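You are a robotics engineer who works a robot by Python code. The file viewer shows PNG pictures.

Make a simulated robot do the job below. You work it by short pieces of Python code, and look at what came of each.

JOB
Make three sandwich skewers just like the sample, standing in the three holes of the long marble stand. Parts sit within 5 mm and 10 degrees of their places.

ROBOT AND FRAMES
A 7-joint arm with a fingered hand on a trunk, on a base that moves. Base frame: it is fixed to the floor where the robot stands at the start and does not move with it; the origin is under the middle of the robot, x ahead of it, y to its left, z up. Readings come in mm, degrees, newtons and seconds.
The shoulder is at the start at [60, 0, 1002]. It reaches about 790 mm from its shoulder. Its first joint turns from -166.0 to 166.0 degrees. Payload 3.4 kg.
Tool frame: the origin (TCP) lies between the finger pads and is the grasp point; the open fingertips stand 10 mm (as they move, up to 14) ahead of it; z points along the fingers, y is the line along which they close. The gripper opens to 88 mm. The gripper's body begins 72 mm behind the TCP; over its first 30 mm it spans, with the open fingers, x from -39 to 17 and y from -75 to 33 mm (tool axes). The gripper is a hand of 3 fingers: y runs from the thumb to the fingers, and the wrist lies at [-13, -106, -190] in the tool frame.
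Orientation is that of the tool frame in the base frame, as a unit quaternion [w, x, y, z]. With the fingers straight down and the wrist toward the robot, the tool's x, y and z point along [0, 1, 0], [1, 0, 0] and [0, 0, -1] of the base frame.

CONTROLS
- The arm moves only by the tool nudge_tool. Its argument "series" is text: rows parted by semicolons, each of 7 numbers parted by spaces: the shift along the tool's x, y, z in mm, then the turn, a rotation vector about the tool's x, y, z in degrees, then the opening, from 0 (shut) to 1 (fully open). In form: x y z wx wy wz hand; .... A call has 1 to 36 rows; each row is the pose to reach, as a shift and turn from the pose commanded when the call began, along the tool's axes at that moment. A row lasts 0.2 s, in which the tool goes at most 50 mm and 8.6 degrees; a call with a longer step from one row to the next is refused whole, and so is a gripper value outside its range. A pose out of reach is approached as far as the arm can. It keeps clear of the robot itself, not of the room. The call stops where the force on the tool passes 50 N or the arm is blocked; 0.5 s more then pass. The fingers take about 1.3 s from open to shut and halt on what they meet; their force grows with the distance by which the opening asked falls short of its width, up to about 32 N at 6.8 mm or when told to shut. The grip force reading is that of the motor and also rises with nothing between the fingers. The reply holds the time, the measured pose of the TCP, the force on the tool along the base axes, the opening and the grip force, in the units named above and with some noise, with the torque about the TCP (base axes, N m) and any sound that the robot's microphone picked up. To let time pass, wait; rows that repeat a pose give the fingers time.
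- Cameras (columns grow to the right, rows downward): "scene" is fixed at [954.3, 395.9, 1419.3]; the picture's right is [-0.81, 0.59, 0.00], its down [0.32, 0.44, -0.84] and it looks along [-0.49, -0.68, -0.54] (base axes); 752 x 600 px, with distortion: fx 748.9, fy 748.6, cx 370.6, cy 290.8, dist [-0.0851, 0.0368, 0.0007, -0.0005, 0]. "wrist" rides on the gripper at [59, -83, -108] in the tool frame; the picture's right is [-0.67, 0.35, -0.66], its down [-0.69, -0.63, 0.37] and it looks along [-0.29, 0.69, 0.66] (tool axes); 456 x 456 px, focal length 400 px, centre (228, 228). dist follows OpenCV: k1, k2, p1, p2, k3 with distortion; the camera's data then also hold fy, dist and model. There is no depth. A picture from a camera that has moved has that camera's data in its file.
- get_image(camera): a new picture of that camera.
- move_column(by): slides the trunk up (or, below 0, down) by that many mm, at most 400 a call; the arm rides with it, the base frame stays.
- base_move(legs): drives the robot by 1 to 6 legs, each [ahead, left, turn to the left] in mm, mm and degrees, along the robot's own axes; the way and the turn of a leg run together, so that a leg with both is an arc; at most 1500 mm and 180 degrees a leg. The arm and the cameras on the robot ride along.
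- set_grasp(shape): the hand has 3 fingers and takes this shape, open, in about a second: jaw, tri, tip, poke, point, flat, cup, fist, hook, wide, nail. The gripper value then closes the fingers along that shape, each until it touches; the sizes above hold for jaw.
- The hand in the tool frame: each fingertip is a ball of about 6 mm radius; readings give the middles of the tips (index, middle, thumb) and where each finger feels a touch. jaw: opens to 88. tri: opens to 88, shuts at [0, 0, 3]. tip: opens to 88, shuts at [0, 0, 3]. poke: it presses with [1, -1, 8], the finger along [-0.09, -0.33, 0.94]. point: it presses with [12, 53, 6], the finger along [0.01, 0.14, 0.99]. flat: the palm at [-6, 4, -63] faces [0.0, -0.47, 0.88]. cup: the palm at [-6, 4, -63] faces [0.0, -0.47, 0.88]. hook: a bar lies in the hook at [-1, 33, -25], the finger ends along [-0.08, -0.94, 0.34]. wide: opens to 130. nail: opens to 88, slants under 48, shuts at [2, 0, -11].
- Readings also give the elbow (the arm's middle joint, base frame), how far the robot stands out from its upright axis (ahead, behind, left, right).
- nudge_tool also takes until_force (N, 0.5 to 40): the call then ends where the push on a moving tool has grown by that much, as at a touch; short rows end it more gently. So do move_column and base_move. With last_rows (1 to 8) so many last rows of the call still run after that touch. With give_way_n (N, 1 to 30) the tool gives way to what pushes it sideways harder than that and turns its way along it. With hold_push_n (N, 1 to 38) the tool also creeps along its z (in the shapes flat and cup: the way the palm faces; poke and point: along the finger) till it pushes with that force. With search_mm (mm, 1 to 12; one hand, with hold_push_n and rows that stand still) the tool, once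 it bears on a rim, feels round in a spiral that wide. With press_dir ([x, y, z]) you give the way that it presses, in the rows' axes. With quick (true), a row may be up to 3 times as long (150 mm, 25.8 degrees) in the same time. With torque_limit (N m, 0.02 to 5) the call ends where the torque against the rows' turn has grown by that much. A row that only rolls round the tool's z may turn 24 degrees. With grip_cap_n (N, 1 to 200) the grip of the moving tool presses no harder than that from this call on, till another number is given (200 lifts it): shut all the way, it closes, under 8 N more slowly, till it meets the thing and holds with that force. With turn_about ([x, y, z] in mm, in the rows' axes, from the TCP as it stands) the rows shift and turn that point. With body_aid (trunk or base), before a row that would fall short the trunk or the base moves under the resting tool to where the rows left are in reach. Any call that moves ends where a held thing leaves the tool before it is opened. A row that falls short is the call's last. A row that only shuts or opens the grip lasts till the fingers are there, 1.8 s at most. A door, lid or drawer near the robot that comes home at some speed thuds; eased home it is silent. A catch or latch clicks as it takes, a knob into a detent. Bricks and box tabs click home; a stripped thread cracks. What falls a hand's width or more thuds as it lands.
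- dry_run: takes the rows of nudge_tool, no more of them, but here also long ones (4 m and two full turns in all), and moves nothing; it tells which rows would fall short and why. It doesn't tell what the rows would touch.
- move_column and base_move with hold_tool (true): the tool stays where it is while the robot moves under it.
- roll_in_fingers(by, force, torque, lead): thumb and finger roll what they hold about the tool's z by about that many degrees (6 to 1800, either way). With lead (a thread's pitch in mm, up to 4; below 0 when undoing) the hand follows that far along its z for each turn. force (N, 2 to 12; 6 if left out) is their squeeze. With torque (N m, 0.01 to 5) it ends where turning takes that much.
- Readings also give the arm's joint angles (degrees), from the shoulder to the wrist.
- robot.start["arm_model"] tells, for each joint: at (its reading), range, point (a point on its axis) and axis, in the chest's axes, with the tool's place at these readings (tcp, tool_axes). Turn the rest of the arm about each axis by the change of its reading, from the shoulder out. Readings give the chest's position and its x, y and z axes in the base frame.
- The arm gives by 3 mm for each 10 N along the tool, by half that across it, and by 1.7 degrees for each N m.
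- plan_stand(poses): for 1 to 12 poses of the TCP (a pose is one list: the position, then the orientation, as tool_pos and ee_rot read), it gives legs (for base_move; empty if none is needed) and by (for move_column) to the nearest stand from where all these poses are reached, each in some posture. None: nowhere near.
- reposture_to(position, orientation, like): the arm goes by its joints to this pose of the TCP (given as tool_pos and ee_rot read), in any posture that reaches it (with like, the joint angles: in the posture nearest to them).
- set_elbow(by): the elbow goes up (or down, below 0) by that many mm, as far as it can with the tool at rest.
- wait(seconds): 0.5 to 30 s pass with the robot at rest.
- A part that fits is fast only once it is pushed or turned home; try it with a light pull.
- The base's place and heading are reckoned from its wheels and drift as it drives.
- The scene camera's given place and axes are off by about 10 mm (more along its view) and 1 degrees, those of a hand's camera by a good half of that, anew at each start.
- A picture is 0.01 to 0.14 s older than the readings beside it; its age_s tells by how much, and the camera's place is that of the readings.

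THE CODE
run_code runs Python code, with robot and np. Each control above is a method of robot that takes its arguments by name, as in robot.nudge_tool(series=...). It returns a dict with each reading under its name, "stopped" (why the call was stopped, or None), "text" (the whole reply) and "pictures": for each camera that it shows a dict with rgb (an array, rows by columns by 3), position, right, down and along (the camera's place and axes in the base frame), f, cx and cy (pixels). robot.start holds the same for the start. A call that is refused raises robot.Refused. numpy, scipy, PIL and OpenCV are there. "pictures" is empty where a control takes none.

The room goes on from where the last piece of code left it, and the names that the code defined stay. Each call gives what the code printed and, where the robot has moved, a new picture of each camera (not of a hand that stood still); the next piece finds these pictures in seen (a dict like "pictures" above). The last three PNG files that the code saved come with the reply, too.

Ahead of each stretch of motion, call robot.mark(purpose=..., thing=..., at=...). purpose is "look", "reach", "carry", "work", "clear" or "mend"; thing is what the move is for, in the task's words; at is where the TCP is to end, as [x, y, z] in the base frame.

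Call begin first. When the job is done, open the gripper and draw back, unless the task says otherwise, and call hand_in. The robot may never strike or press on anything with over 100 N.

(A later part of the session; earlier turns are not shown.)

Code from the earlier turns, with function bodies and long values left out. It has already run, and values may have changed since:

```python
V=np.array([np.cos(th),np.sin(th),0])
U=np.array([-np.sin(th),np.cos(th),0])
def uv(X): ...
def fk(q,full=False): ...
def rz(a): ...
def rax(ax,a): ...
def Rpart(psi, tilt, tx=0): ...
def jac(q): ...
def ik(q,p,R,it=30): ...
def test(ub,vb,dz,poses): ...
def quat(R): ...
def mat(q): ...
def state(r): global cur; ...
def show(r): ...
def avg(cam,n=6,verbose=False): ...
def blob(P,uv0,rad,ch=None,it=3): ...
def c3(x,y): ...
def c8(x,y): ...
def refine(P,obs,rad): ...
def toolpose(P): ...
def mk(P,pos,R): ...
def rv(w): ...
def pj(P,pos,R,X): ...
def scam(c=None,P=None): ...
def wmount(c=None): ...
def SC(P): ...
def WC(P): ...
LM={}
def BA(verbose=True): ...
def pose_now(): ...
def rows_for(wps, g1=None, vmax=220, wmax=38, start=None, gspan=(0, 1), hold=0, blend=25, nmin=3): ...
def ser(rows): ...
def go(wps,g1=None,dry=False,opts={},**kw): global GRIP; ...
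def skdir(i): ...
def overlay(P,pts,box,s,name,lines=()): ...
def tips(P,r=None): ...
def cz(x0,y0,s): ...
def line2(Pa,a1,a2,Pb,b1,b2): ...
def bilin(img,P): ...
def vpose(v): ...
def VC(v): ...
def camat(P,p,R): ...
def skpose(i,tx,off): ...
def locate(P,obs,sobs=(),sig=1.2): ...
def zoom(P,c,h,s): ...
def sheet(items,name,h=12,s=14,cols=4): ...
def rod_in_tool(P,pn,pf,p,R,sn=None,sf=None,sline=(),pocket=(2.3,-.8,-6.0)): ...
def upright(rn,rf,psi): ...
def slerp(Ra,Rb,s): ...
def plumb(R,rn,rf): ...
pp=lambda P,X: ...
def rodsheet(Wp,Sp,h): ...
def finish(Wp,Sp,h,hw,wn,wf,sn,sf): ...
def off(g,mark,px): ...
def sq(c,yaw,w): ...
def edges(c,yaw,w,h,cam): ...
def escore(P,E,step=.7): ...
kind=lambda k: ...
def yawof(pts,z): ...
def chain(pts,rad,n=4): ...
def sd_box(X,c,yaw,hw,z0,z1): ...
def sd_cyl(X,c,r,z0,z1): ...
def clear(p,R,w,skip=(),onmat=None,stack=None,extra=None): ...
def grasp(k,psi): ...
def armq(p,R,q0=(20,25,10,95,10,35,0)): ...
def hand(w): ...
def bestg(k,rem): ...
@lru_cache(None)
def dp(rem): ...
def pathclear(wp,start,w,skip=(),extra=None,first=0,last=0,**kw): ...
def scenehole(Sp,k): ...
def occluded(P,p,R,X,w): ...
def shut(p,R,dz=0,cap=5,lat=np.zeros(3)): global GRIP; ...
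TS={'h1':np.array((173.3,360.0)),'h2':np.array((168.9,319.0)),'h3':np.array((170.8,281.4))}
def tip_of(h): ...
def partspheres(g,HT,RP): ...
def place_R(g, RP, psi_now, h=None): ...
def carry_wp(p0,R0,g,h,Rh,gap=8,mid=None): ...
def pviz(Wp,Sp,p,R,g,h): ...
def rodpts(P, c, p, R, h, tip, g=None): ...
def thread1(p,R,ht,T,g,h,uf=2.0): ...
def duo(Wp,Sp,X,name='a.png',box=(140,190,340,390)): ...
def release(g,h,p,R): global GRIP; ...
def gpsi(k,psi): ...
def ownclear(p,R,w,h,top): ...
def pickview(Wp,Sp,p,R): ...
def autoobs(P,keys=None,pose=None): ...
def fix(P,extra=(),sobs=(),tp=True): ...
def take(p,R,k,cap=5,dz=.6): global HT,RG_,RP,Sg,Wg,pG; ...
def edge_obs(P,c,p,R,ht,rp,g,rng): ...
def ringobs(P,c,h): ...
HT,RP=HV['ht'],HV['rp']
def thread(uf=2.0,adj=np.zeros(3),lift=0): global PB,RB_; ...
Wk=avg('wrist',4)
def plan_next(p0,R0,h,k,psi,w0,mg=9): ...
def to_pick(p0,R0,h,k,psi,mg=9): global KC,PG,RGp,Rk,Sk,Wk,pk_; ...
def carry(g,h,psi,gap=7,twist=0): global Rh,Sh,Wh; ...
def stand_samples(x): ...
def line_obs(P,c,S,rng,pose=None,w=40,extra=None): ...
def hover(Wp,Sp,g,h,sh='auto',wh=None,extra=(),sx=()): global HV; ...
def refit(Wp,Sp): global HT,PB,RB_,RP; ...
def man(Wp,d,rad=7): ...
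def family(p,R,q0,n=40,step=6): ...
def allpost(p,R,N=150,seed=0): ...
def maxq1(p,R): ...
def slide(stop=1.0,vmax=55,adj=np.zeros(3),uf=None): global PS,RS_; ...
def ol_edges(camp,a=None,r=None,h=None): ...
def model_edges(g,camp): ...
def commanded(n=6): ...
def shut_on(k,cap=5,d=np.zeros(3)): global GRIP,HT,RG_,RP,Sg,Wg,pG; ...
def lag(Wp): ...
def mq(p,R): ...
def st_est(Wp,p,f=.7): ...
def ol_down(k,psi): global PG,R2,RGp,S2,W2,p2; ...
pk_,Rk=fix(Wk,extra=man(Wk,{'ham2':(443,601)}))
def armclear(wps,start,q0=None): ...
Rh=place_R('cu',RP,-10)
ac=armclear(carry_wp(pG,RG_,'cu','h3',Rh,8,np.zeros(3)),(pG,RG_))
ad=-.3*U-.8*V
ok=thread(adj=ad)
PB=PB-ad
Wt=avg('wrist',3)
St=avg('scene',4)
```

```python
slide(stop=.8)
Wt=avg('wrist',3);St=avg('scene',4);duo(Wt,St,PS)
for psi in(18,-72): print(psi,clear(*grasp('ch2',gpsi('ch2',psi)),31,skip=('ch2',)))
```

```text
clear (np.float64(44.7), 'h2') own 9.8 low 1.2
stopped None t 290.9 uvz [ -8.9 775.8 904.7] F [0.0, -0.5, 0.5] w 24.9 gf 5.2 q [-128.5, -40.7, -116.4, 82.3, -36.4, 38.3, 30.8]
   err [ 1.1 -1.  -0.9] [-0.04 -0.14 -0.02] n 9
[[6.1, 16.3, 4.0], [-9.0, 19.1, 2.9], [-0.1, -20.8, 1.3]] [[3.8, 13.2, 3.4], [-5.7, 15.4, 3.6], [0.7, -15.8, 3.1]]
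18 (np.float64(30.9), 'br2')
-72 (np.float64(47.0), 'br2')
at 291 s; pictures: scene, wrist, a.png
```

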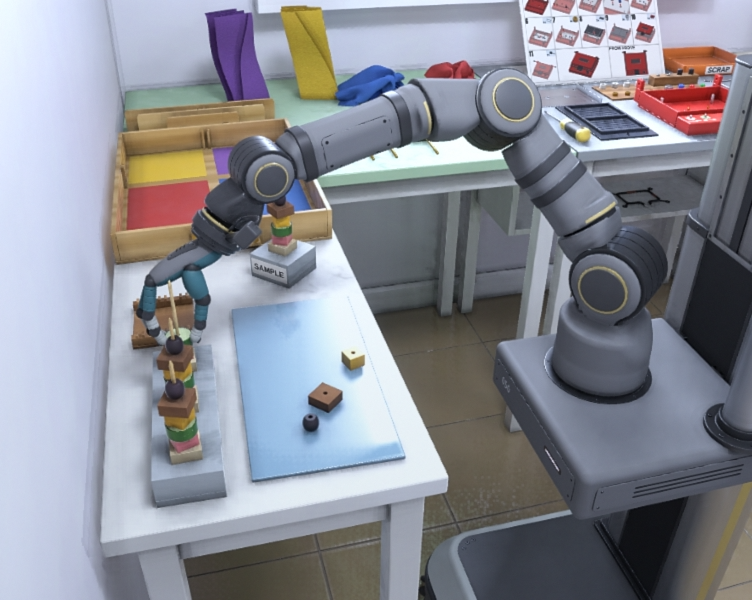

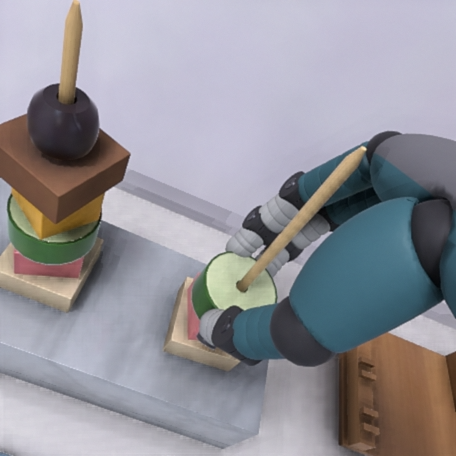

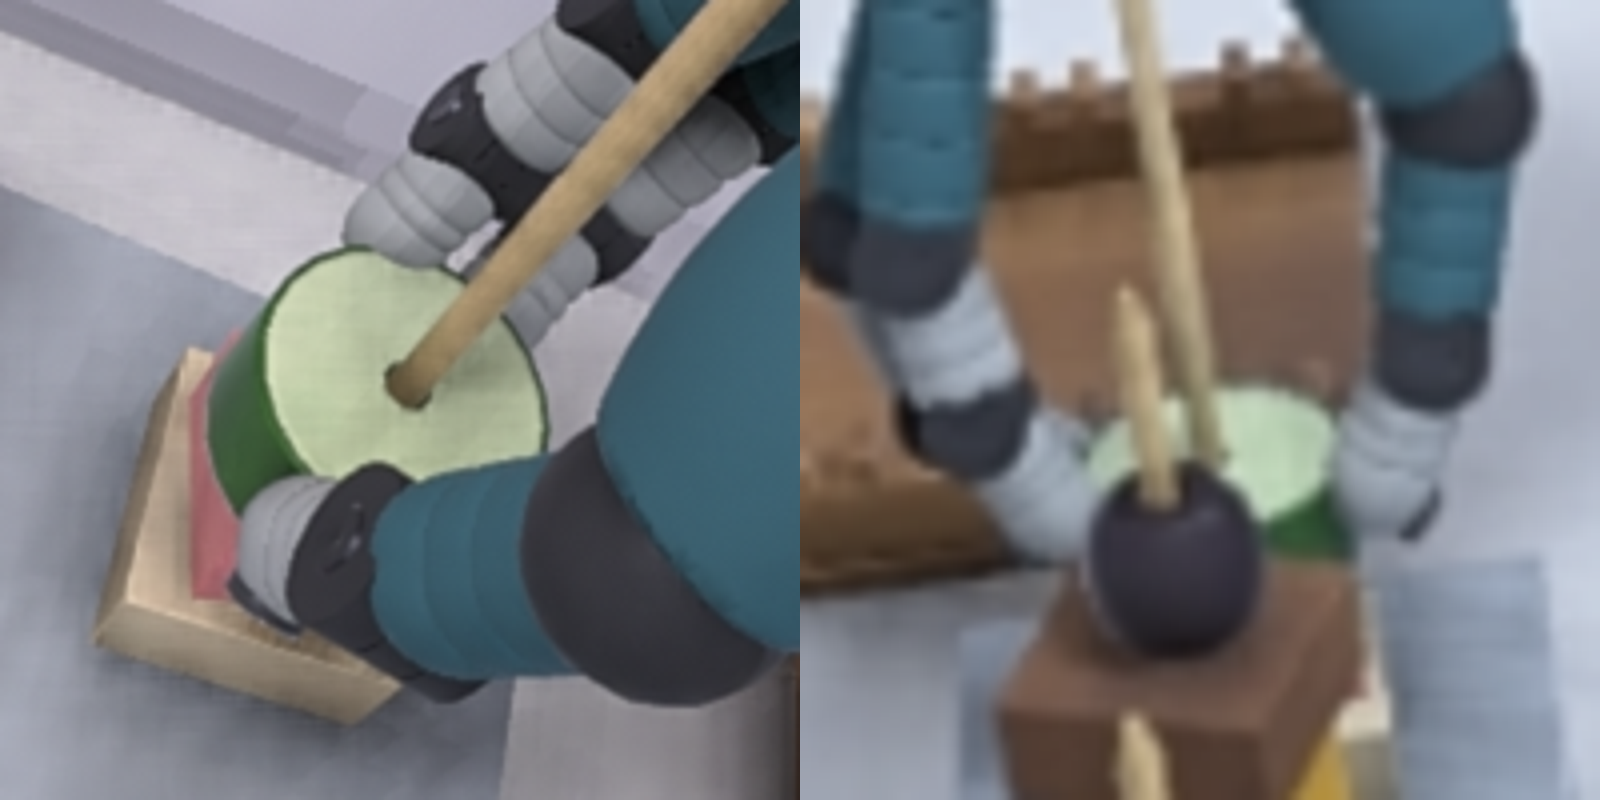

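```python
release('cu','h3',PS,RS_)
to_pick(PS,RS_,'h3','ch2',18)
```

```text
stopped None t 292.1 uvz [ -9.  775.8 905.1] F [-0.2, -0.8, 0.1] w 37.8 gf 0.0 q [-128.5, -40.7, -116.4, 82.2, -36.4, 38.3, 30.8]
[[6.8, 25.9, 3.6], [-9.4, 24.7, 2.5], [-0.2, -25.7, 1.8]] None
plan ((np.float64(0.5310431999479359), 'h3'), (18, 28, 0, -35, 0.6), 10) grasp clearance 30.9
stopped None t 294.5 uvz [ -7.1 567.7 858.8] F [-0.1, 0.4, -0.7] w 30.7 gf 0.1 q [-71.9, -46.8, -76.0, 129.1, -29.5, 35.2, -4.2]
   err [ 1.5  1.3 -2.3] [-0.09 -0.7  -0.18] n 11
elbow [-182.  189. 1106.] chest [143.9, -55.6, 922.5]
fix ['br2'] [-0.28  1.02  1.  ] maxres 1.0
off [ 1.07  2.4  19.45]
at 294 s; pictures: scene, wrist, a.png
```

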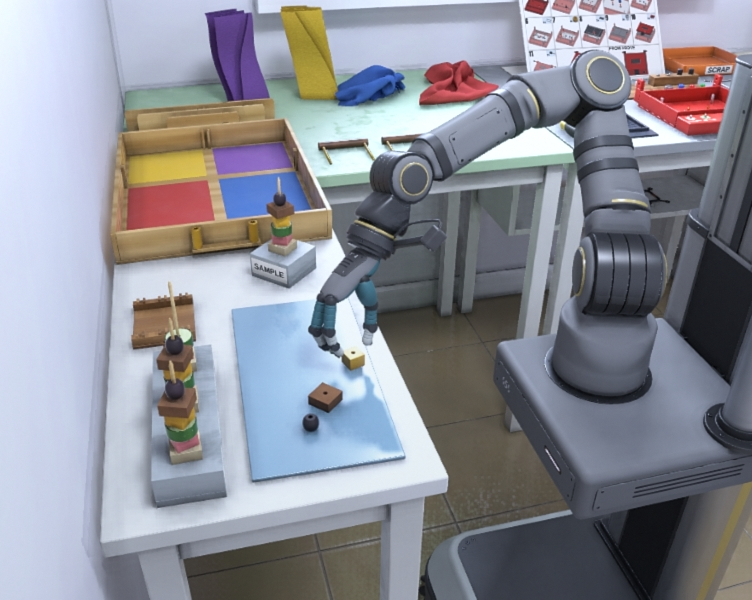

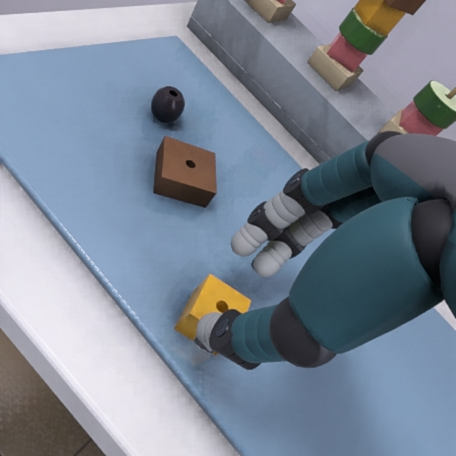

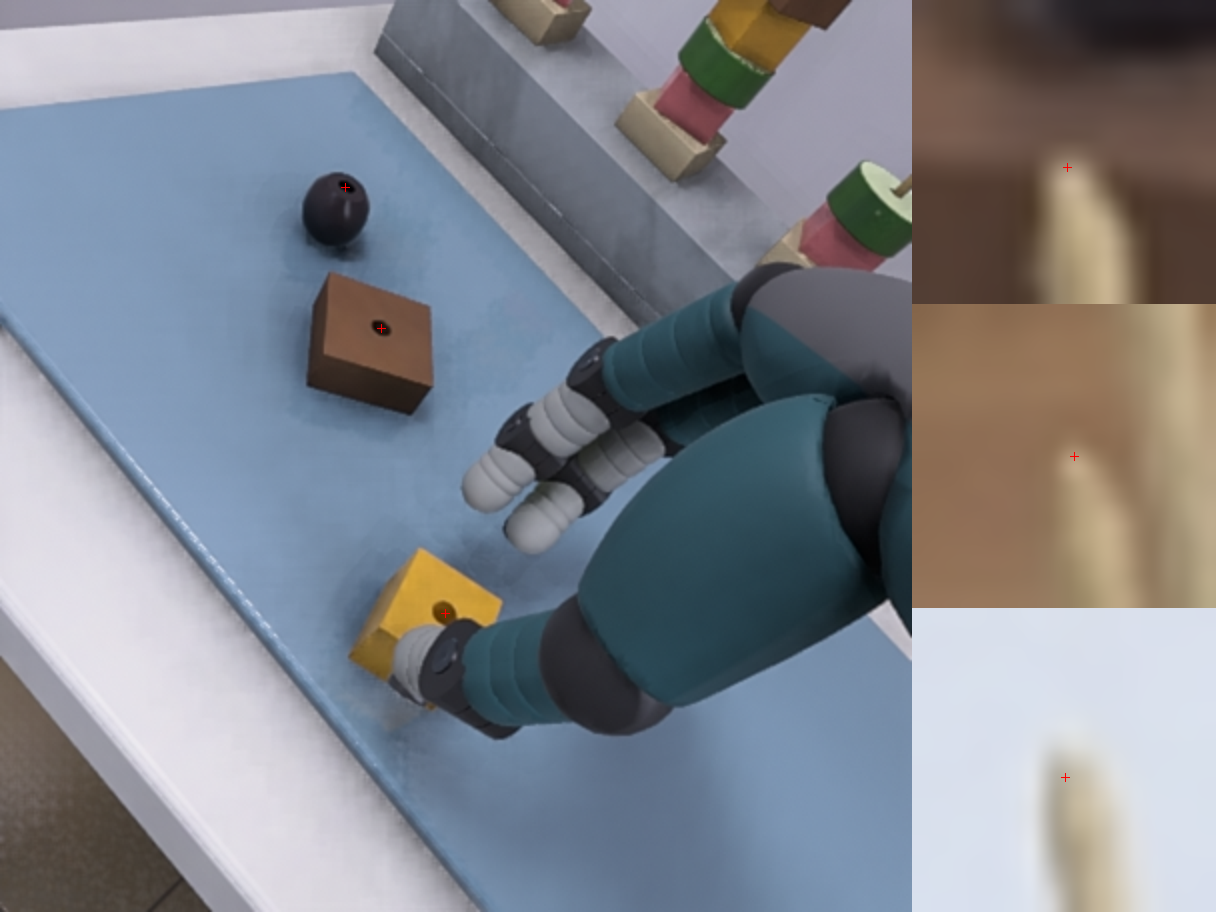

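```python
TS['h3']=np.array([168.65,280.75]); print(uv(tip_of('h3')-LM['h3']))
take(st_est(Wk,pk_),Rk,'ch2',dz=.8)
```

```text
[  0.85   0.07 119.31]
lag [0.66 0.38 0.4 ]
stopped None t 297.2 uvz [ -8.7 564.6 840.6] F [0.7, -0.2, 0.1] w 17.9 gf 4.9 q [-73.5, -47.6, -79.2, 130.2, -31.9, 33.8, -4.1]
[[5.0, 14.3, 3.2], [-8.8, 16.0, 3.7], [0.5, -15.8, 2.7]] [[4.6, 9.4, 2.9], [-9.6, 11.3, 3.1], [0.2, -12.2, 3.1]]
fix ['br2'] [-0.12  1.06  0.77] maxres 0.9
off [-0.56 -0.07  0.78] part moved [-0.33 -0.84  0.  ] HT [ 0.63 -0.67 -3.41]
at 297 s; pictures: scene, wrist, a.png
```

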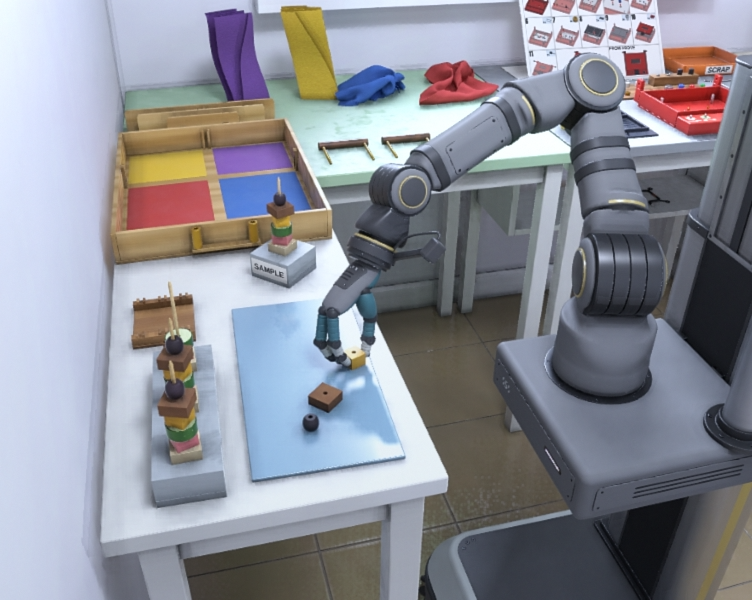

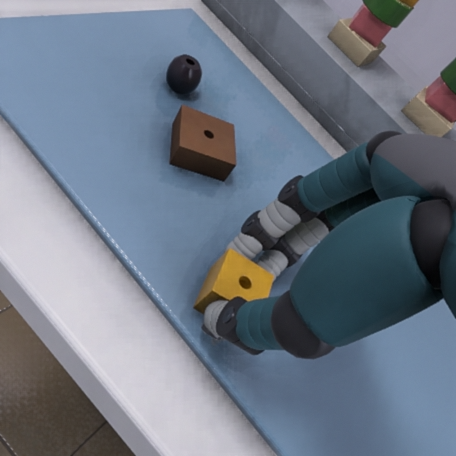

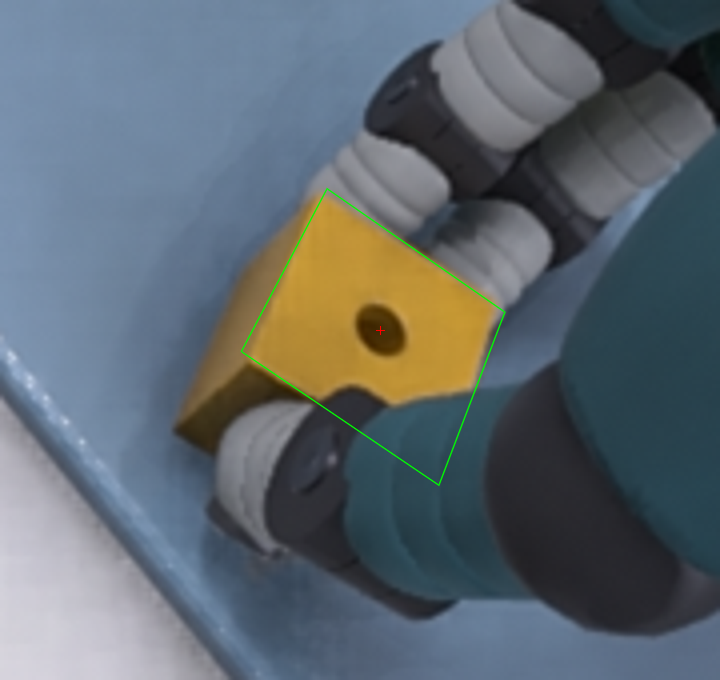

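```python
carry('ch','h3',-39,twist=18,gap=8.5); lag(Wh)
```

```text
[(35.4, 'br2'), (43.2, 'br2'), (58.2, 'br2'), (77.6, 'br2'), (93.2, 'h3'), (82.4, 'h3'), (60.8, 'h3'), (33.7, 'h3'), (16.2, 'h3'), (8.2, 'h3'), (6.8, 'h3')]
stopped None t 299.9 uvz [  -8.3  776.6 1001.6] F [-0.1, 0.6, 0.2] w 17.8 gf 5.1 q [-138.4, -33.3, -120.3, 67.1, -38.5, 56.1, 40.2]
   err [ 0.  -1.1 -1.8] [ 0.35  0.24 -0.05] n 12
[[5.0, 14.3, 3.2], [-9.2, 15.0, 2.9], [1.0, -15.9, 2.3]] [[5.2, 10.6, 2.7], [-8.3, 11.6, 2.9], [1.1, -11.5, 3.9]] chest [143.9, -56.3, 923.4]
rods {'h1': (0, False), 'h2': (1, False), 'h3': (6, False)} lm 0 stand 5 edges 31 38 scene hole True n>2sig 0 dpose [-0.61  0.02  1.35] dHT [-0.12  0.54  0.58] dR [ 0.76 -0.18 -1.63]
bottom hole - tip [-0.5  -0.64  7.48] sd [0.43 0.34 0.42] lean [0.65 0.06] dtip [-0.2  -0.01 -0.03] tilt [-0.24  0.79] yaw 71.0
readings - cmd [ 0.04 -0.24 -0.06] [ 0.01  0.   -0.06] vision - cmd [-0.59 -0.1   1.29]
at 300 s; pictures: scene, wrist, a.png
```

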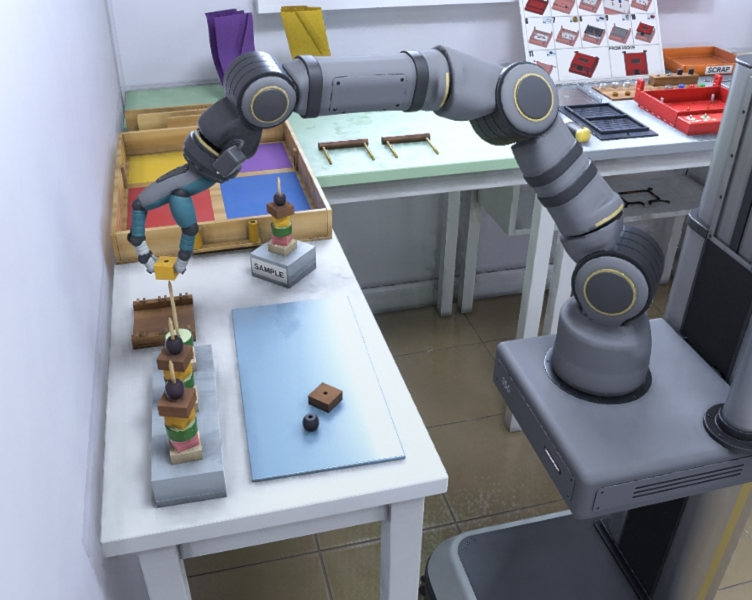

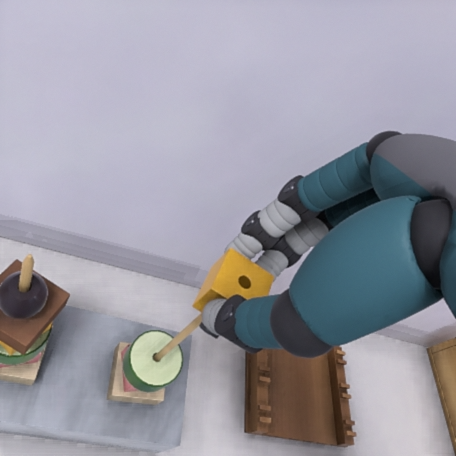

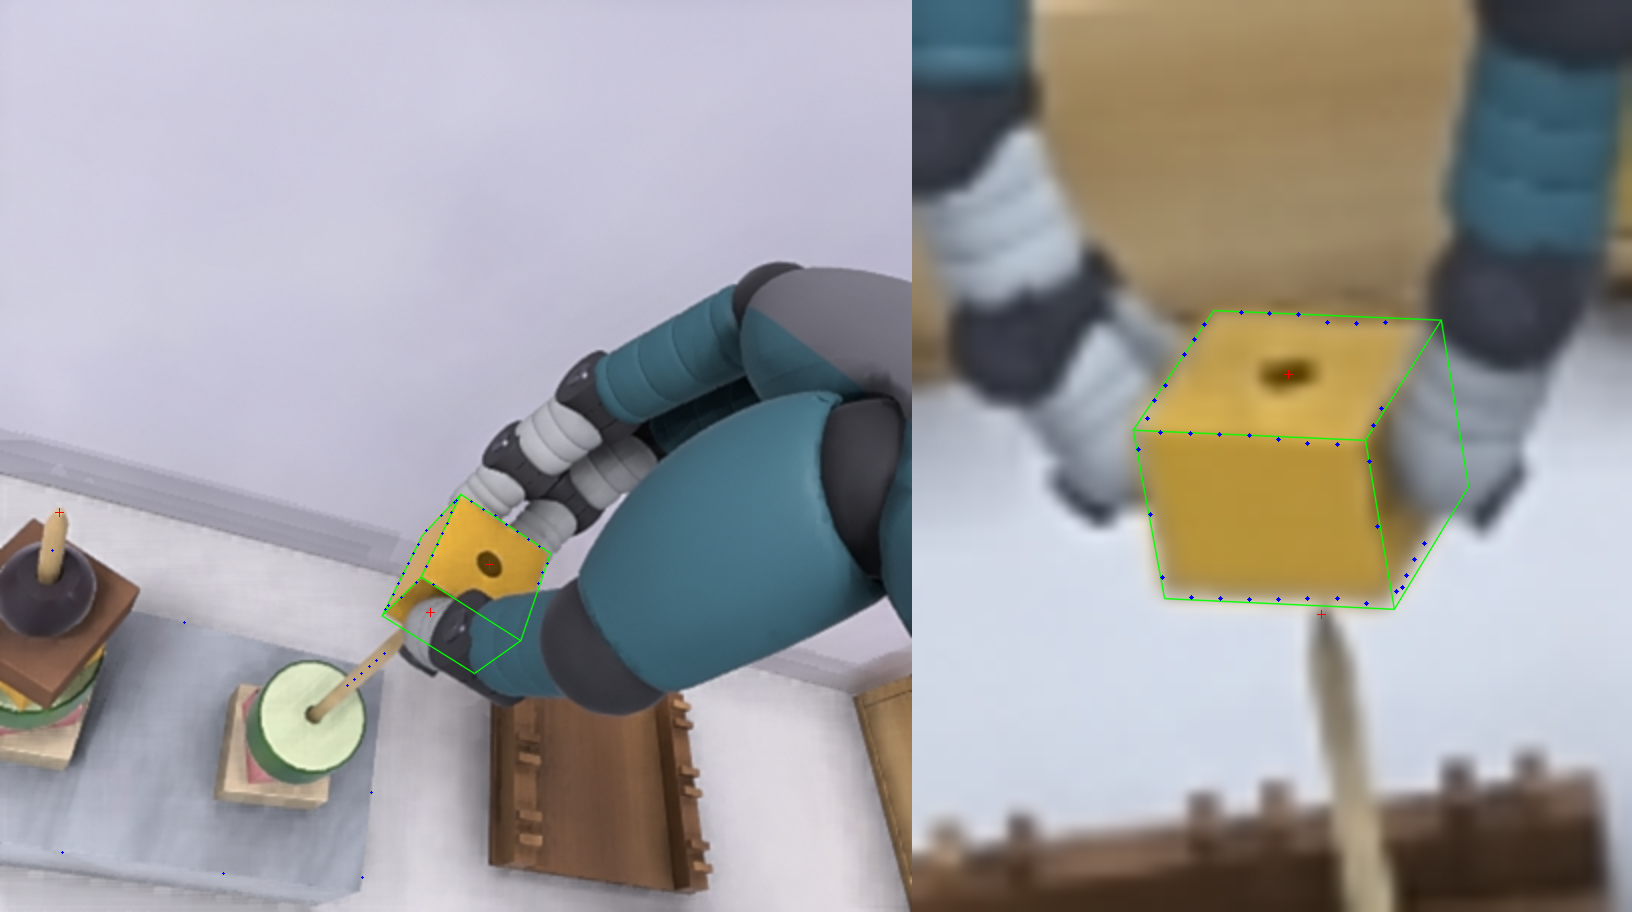

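```python
ok=thread(); print(ok)
Wt=avg('wrist',3);St=avg('scene',4);duo(Wt,St,PB)
```

```text
stopped None t 302.5 uvz [ -7.9 777.1 968.7] F [0.2, -0.6, -0.1] w 17.8 gf 4.9 q [-136.7, -33.5, -120.8, 73.5, -39.9, 50.4, 42.7]
   err [ 1.3  1.5 -1.6] [-0.15 -0.05  0.08] n 10
[[5.0, 14.3, 3.2], [-9.2, 15.0, 2.9], [1.0, -15.9, 2.3]] [[5.0, 9.7, 3.0], [-9.3, 10.9, 3.4], [1.2, -11.8, 3.5]]
True
at 303 s; pictures: scene, wrist, a.png
```

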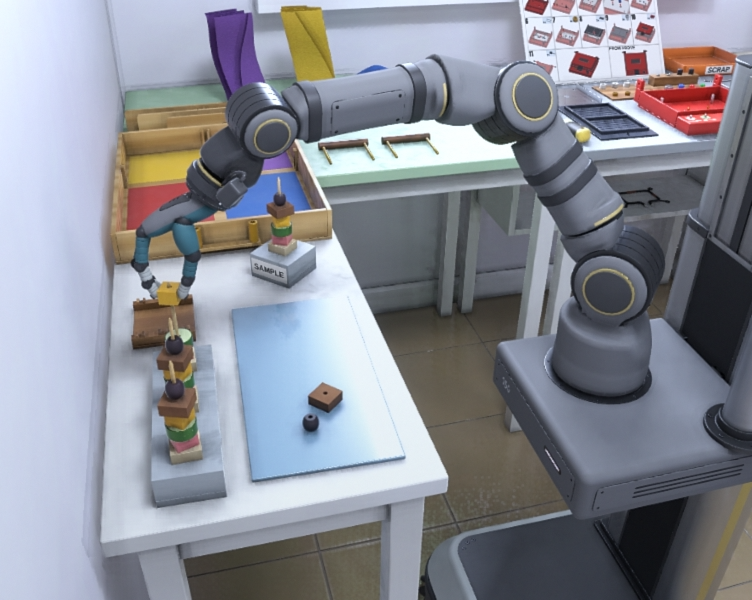

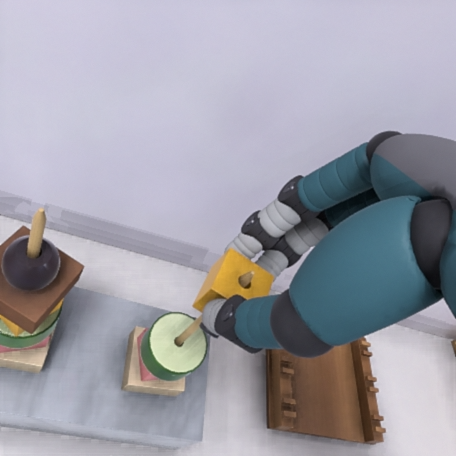

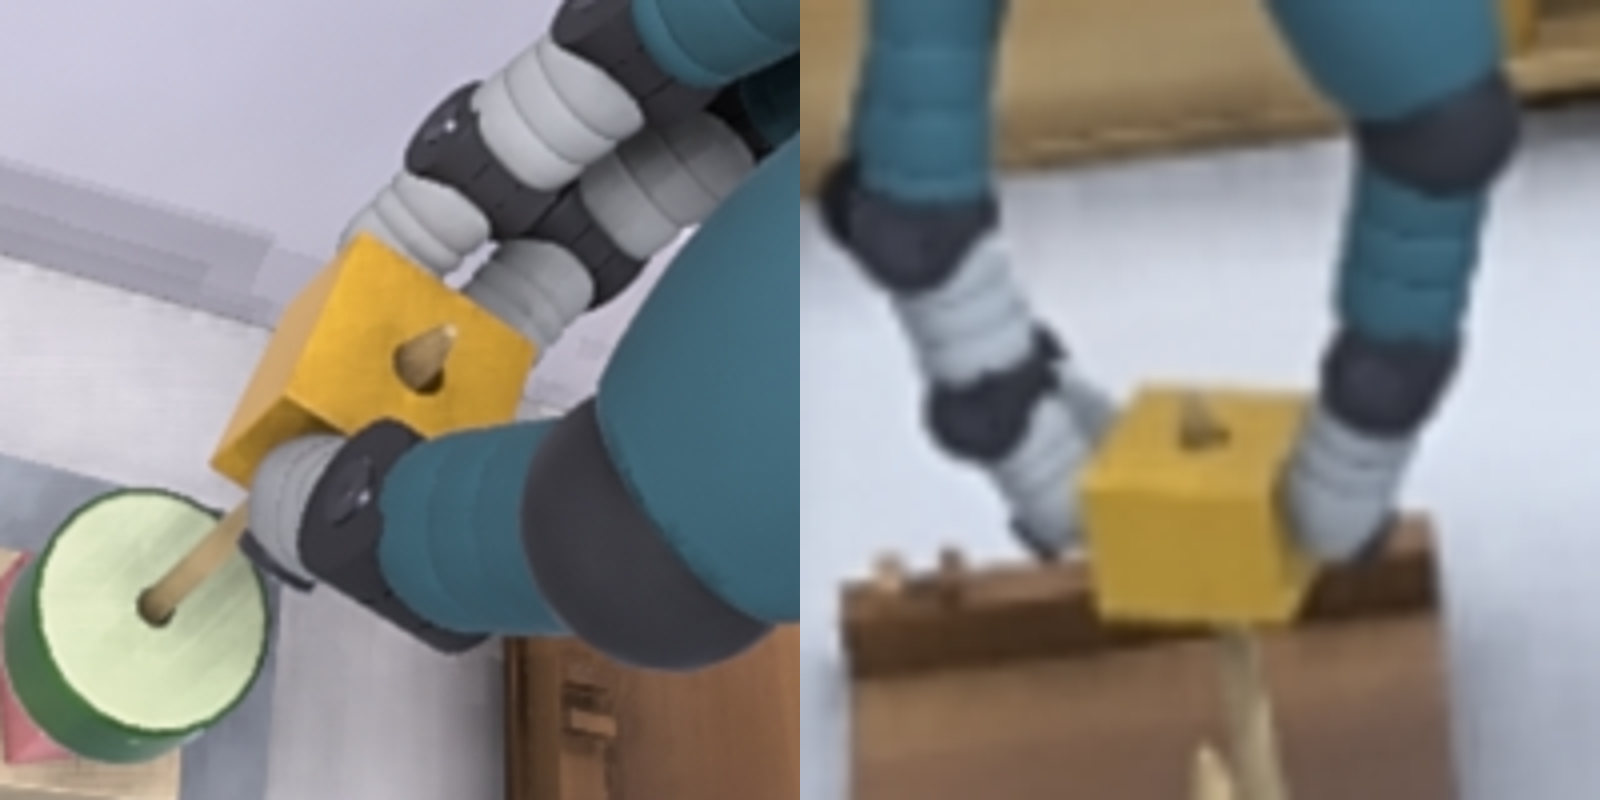

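```python
slide(stop=.8)
Wt=avg('wrist',3);St=avg('scene',4);duo(Wt,St,PS)
for psi in(-46,44): print(psi,clear(*grasp('br2',gpsi('br2',psi)),39,skip=('br2',)))
```

```text
clear (np.float64(33.5), 'h2') own 8.7 low 2.6
stopped None t 304.5 uvz [ -7.9 778.7 919.2] F [-0.1, -0.3, -0.3] w 17.8 gf 4.8 q [-139.8, -35.6, -120.5, 81.3, -61.7, 53.1, 78.2]
   err [ 0.4  1.6 -1.3] [-0.02 -0.04  0.24] n 8
[[5.0, 14.3, 3.2], [-9.2, 15.0, 2.9], [0.4, -16.0, 3.2]] [[5.0, 10.0, 2.7], [-9.7, 11.2, 3.3], [-0.6, -11.7, 3.9]]
-46 (np.float64(31.5), 'ol1')
44 (np.float64(0.0), 'ol1')
at 305 s; pictures: scene, wrist, a.png
```

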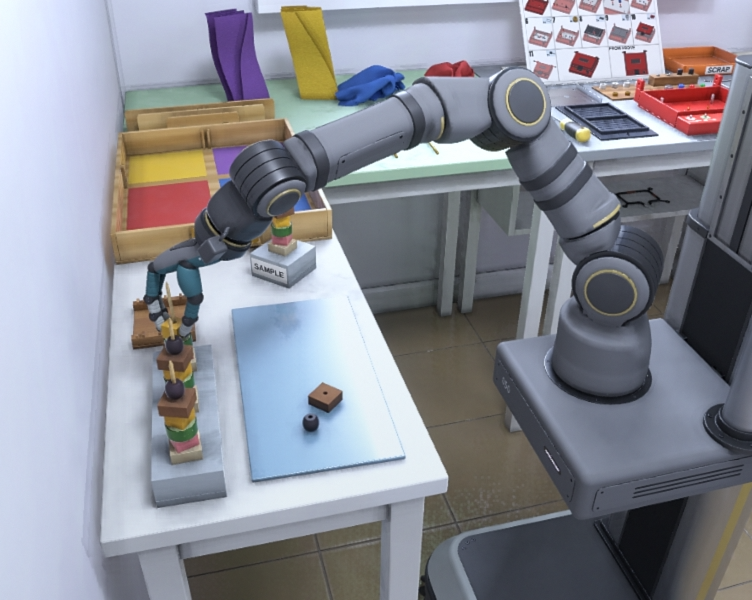

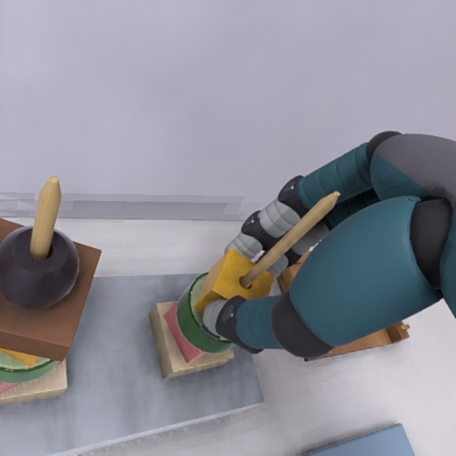

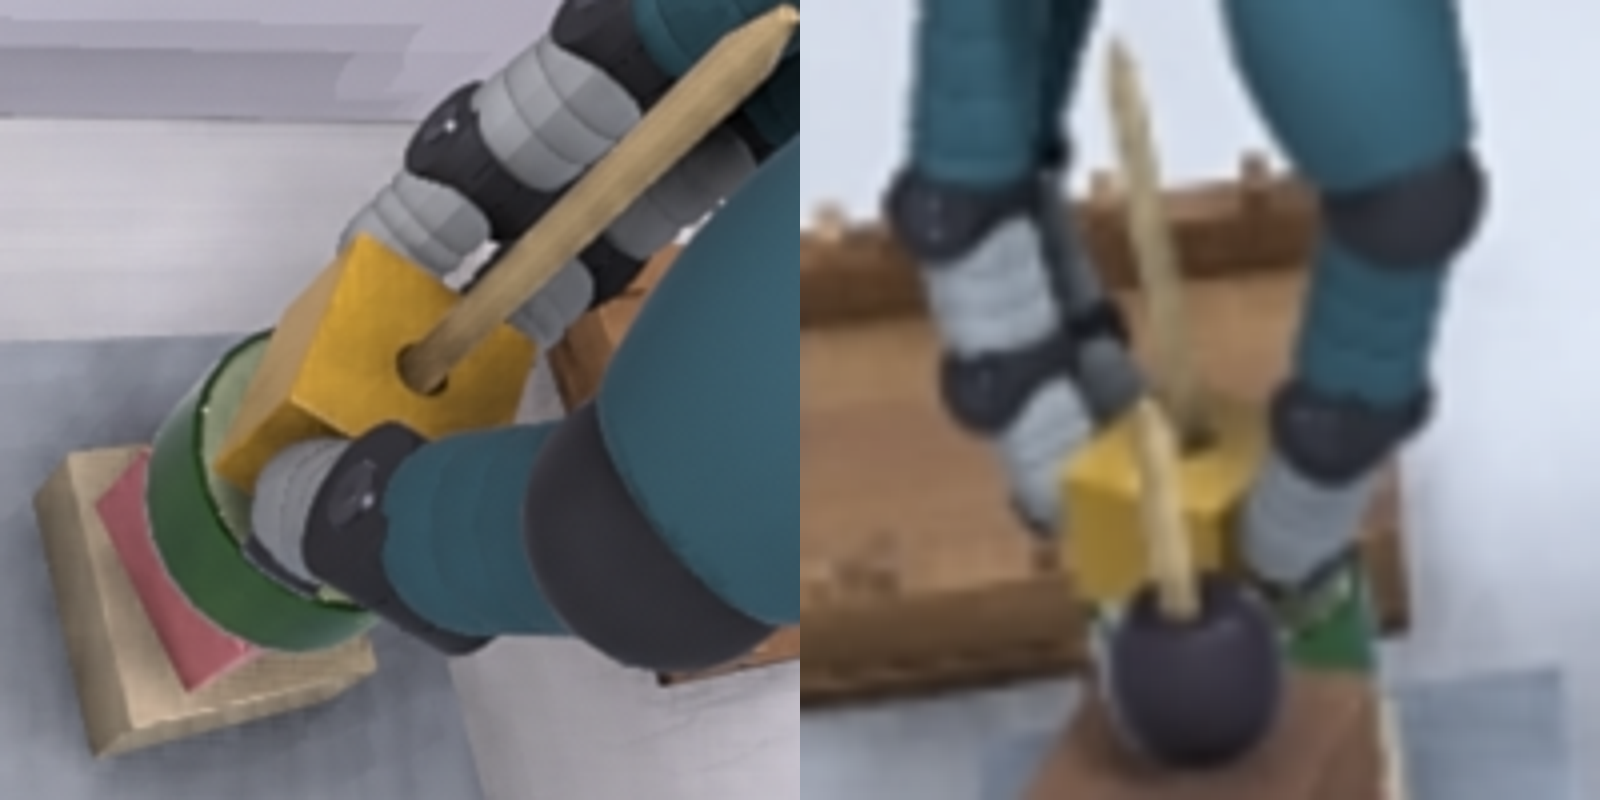

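```python
release('ch','h3',PS,RS_)
to_pick(PS,RS_,'h3','br2',-46)
```

```text
stopped None t 305.7 uvz [ -7.8 778.7 919.2] F [0.0, -0.3, 0.4] w 28.2 gf 0.2 q [-139.8, -35.6, -120.5, 81.3, -61.6, 53.0, 78.2]
[[5.8, 19.4, 3.1], [-9.4, 21.5, 3.0], [-0.3, -21.9, 2.9]] None
plan ((np.float64(5.7672983376256255), 'h3'), (35, 28, 0, 0, 0.2), 9) grasp clearance 31.5
stopped None t 307.9 uvz [ 56.5 616.1 853.6] F [-0.2, -1.3, 0.1] w 36.5 gf 0.1 q [-124.0, -8.8, -102.2, 121.1, -56.6, 50.5, 104.3]
   err [-2.   1.  -1.3] [-0.28 -0.1  -0.15] n 10
elbow [ -14.  269. 1180.] chest [143.8, -56.1, 923.0]
fix ['br2'] [-0.14  1.19  0.36] maxres 1.0
off [-1.38  2.13 15.95]
at 308 s; pictures: scene, wrist, a.png
```

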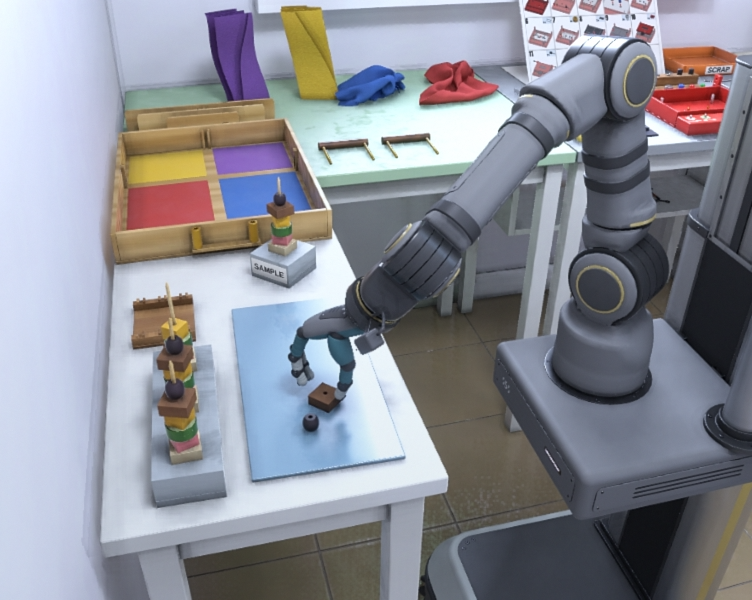

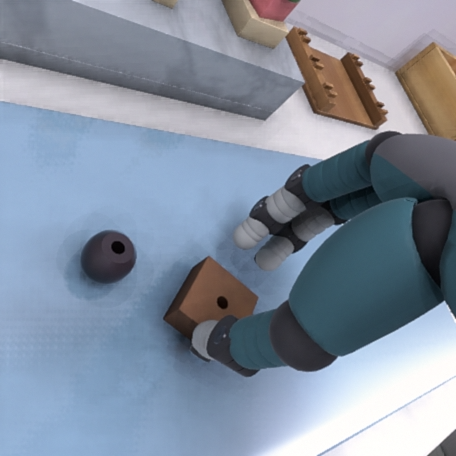

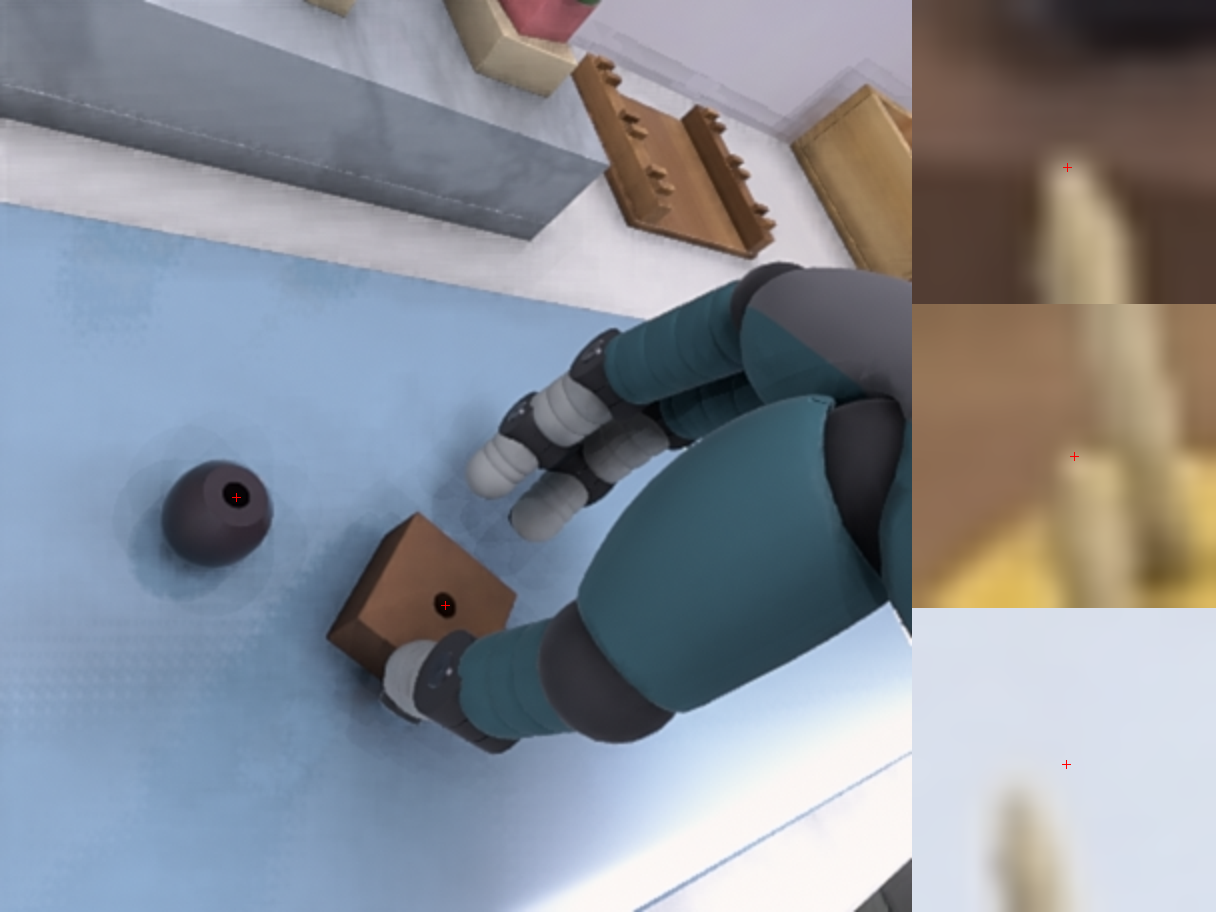

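```python
TS['h3']=np.array([166.0,282.05]); print(uv(tip_of('h3')-LM['h3']))
take(st_est(Wk,pk_),Rk,'br2',dz=.8)
```

```text
[  3.01   3.   119.31]
lag [-1.93  0.31  0.66]
stopped None t 310.5 uvz [ 57.5 614.3 837.8] F [0.9, -0.2, 0.0] w 26.6 gf 5.3 q [-127.8, -11.7, -105.0, 122.7, -61.4, 50.8, 108.8]
[[5.2, 19.5, 3.7], [-8.3, 20.2, 2.8], [-0.4, -19.3, 1.7]] [[5.0, 14.8, 2.6], [-8.6, 14.4, 3.2], [0.4, -15.2, 2.2]]
fix [] [-0.01  0.41  0.12] maxres 0.4
off [-0.09 -0.73 -0.06] part moved [ 0.12 -0.41  0.  ] HT [-0.5   0.08 -2.91]
at 311 s; pictures: scene, wrist, a.png
```

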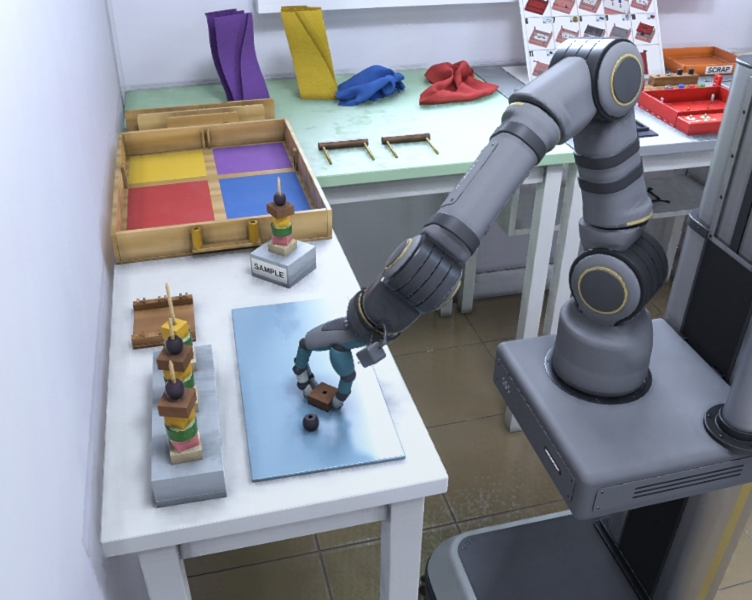

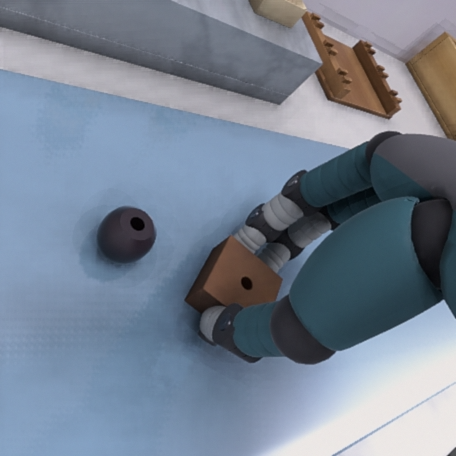

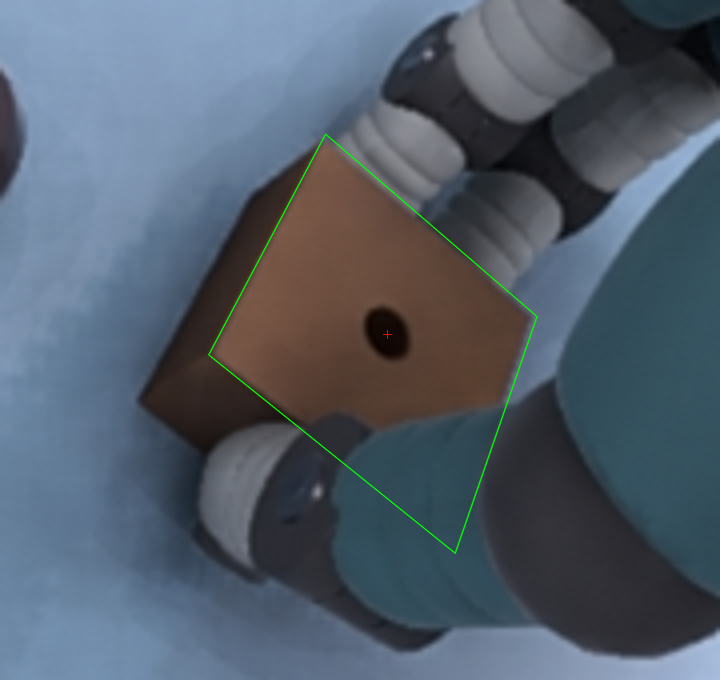

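```python
carry('br','h3',-22,gap=8.5); lag(Wh)
```

```text
[(20.9, 'ol1'), (23.7, 'ol1'), (44.3, 'ol1'), (71.6, 'h2'), (63.5, 'h2'), (54.6, 'h3'), (28.3, 'h3'), (13.2, 'h3'), (8.7, 'h3'), (7.3, 'h3')]
stopped None t 313.5 uvz [  -4.   779.5 1001.4] F [0.1, 0.2, -0.1] w 26.6 gf 4.5 q [-144.3, -39.1, -114.6, 60.9, -56.0, 67.0, 45.0]
   err [ 1.1 -0.2  1.1] [0.22 0.22 0.  ] n 11
[[5.2, 19.5, 3.7], [-8.3, 20.2, 2.8], [-0.4, -19.3, 1.7]] [[3.7, 15.3, 2.9], [-9.0, 15.2, 3.4], [-0.1, -14.8, 3.2]] chest [143.7, -55.4, 921.2]
rods {'h1': (0, False), 'h2': (0, False), 'h3': (2, False)} lm 0 stand 8 edges 30 35 scene hole True n>2sig 0 dpose [0.4  0.78 1.11] dHT [-0.5   0.99  0.93] dR [ 1.31 -1.06  0.26]
bottom hole - tip [1.38 0.78 9.94] sd [0.53 0.36 0.48] lean [2.45 2.97] dtip [-0.56 -0.03 -0.07] tilt [0.33 1.97] yaw 68.2
readings - cmd [ 0.52 -0.55  2.02] [ 0.83 -0.76  2.3 ] vision - cmd [1.07 0.13 3.27]
at 314 s; pictures: scene, wrist, a.png
```

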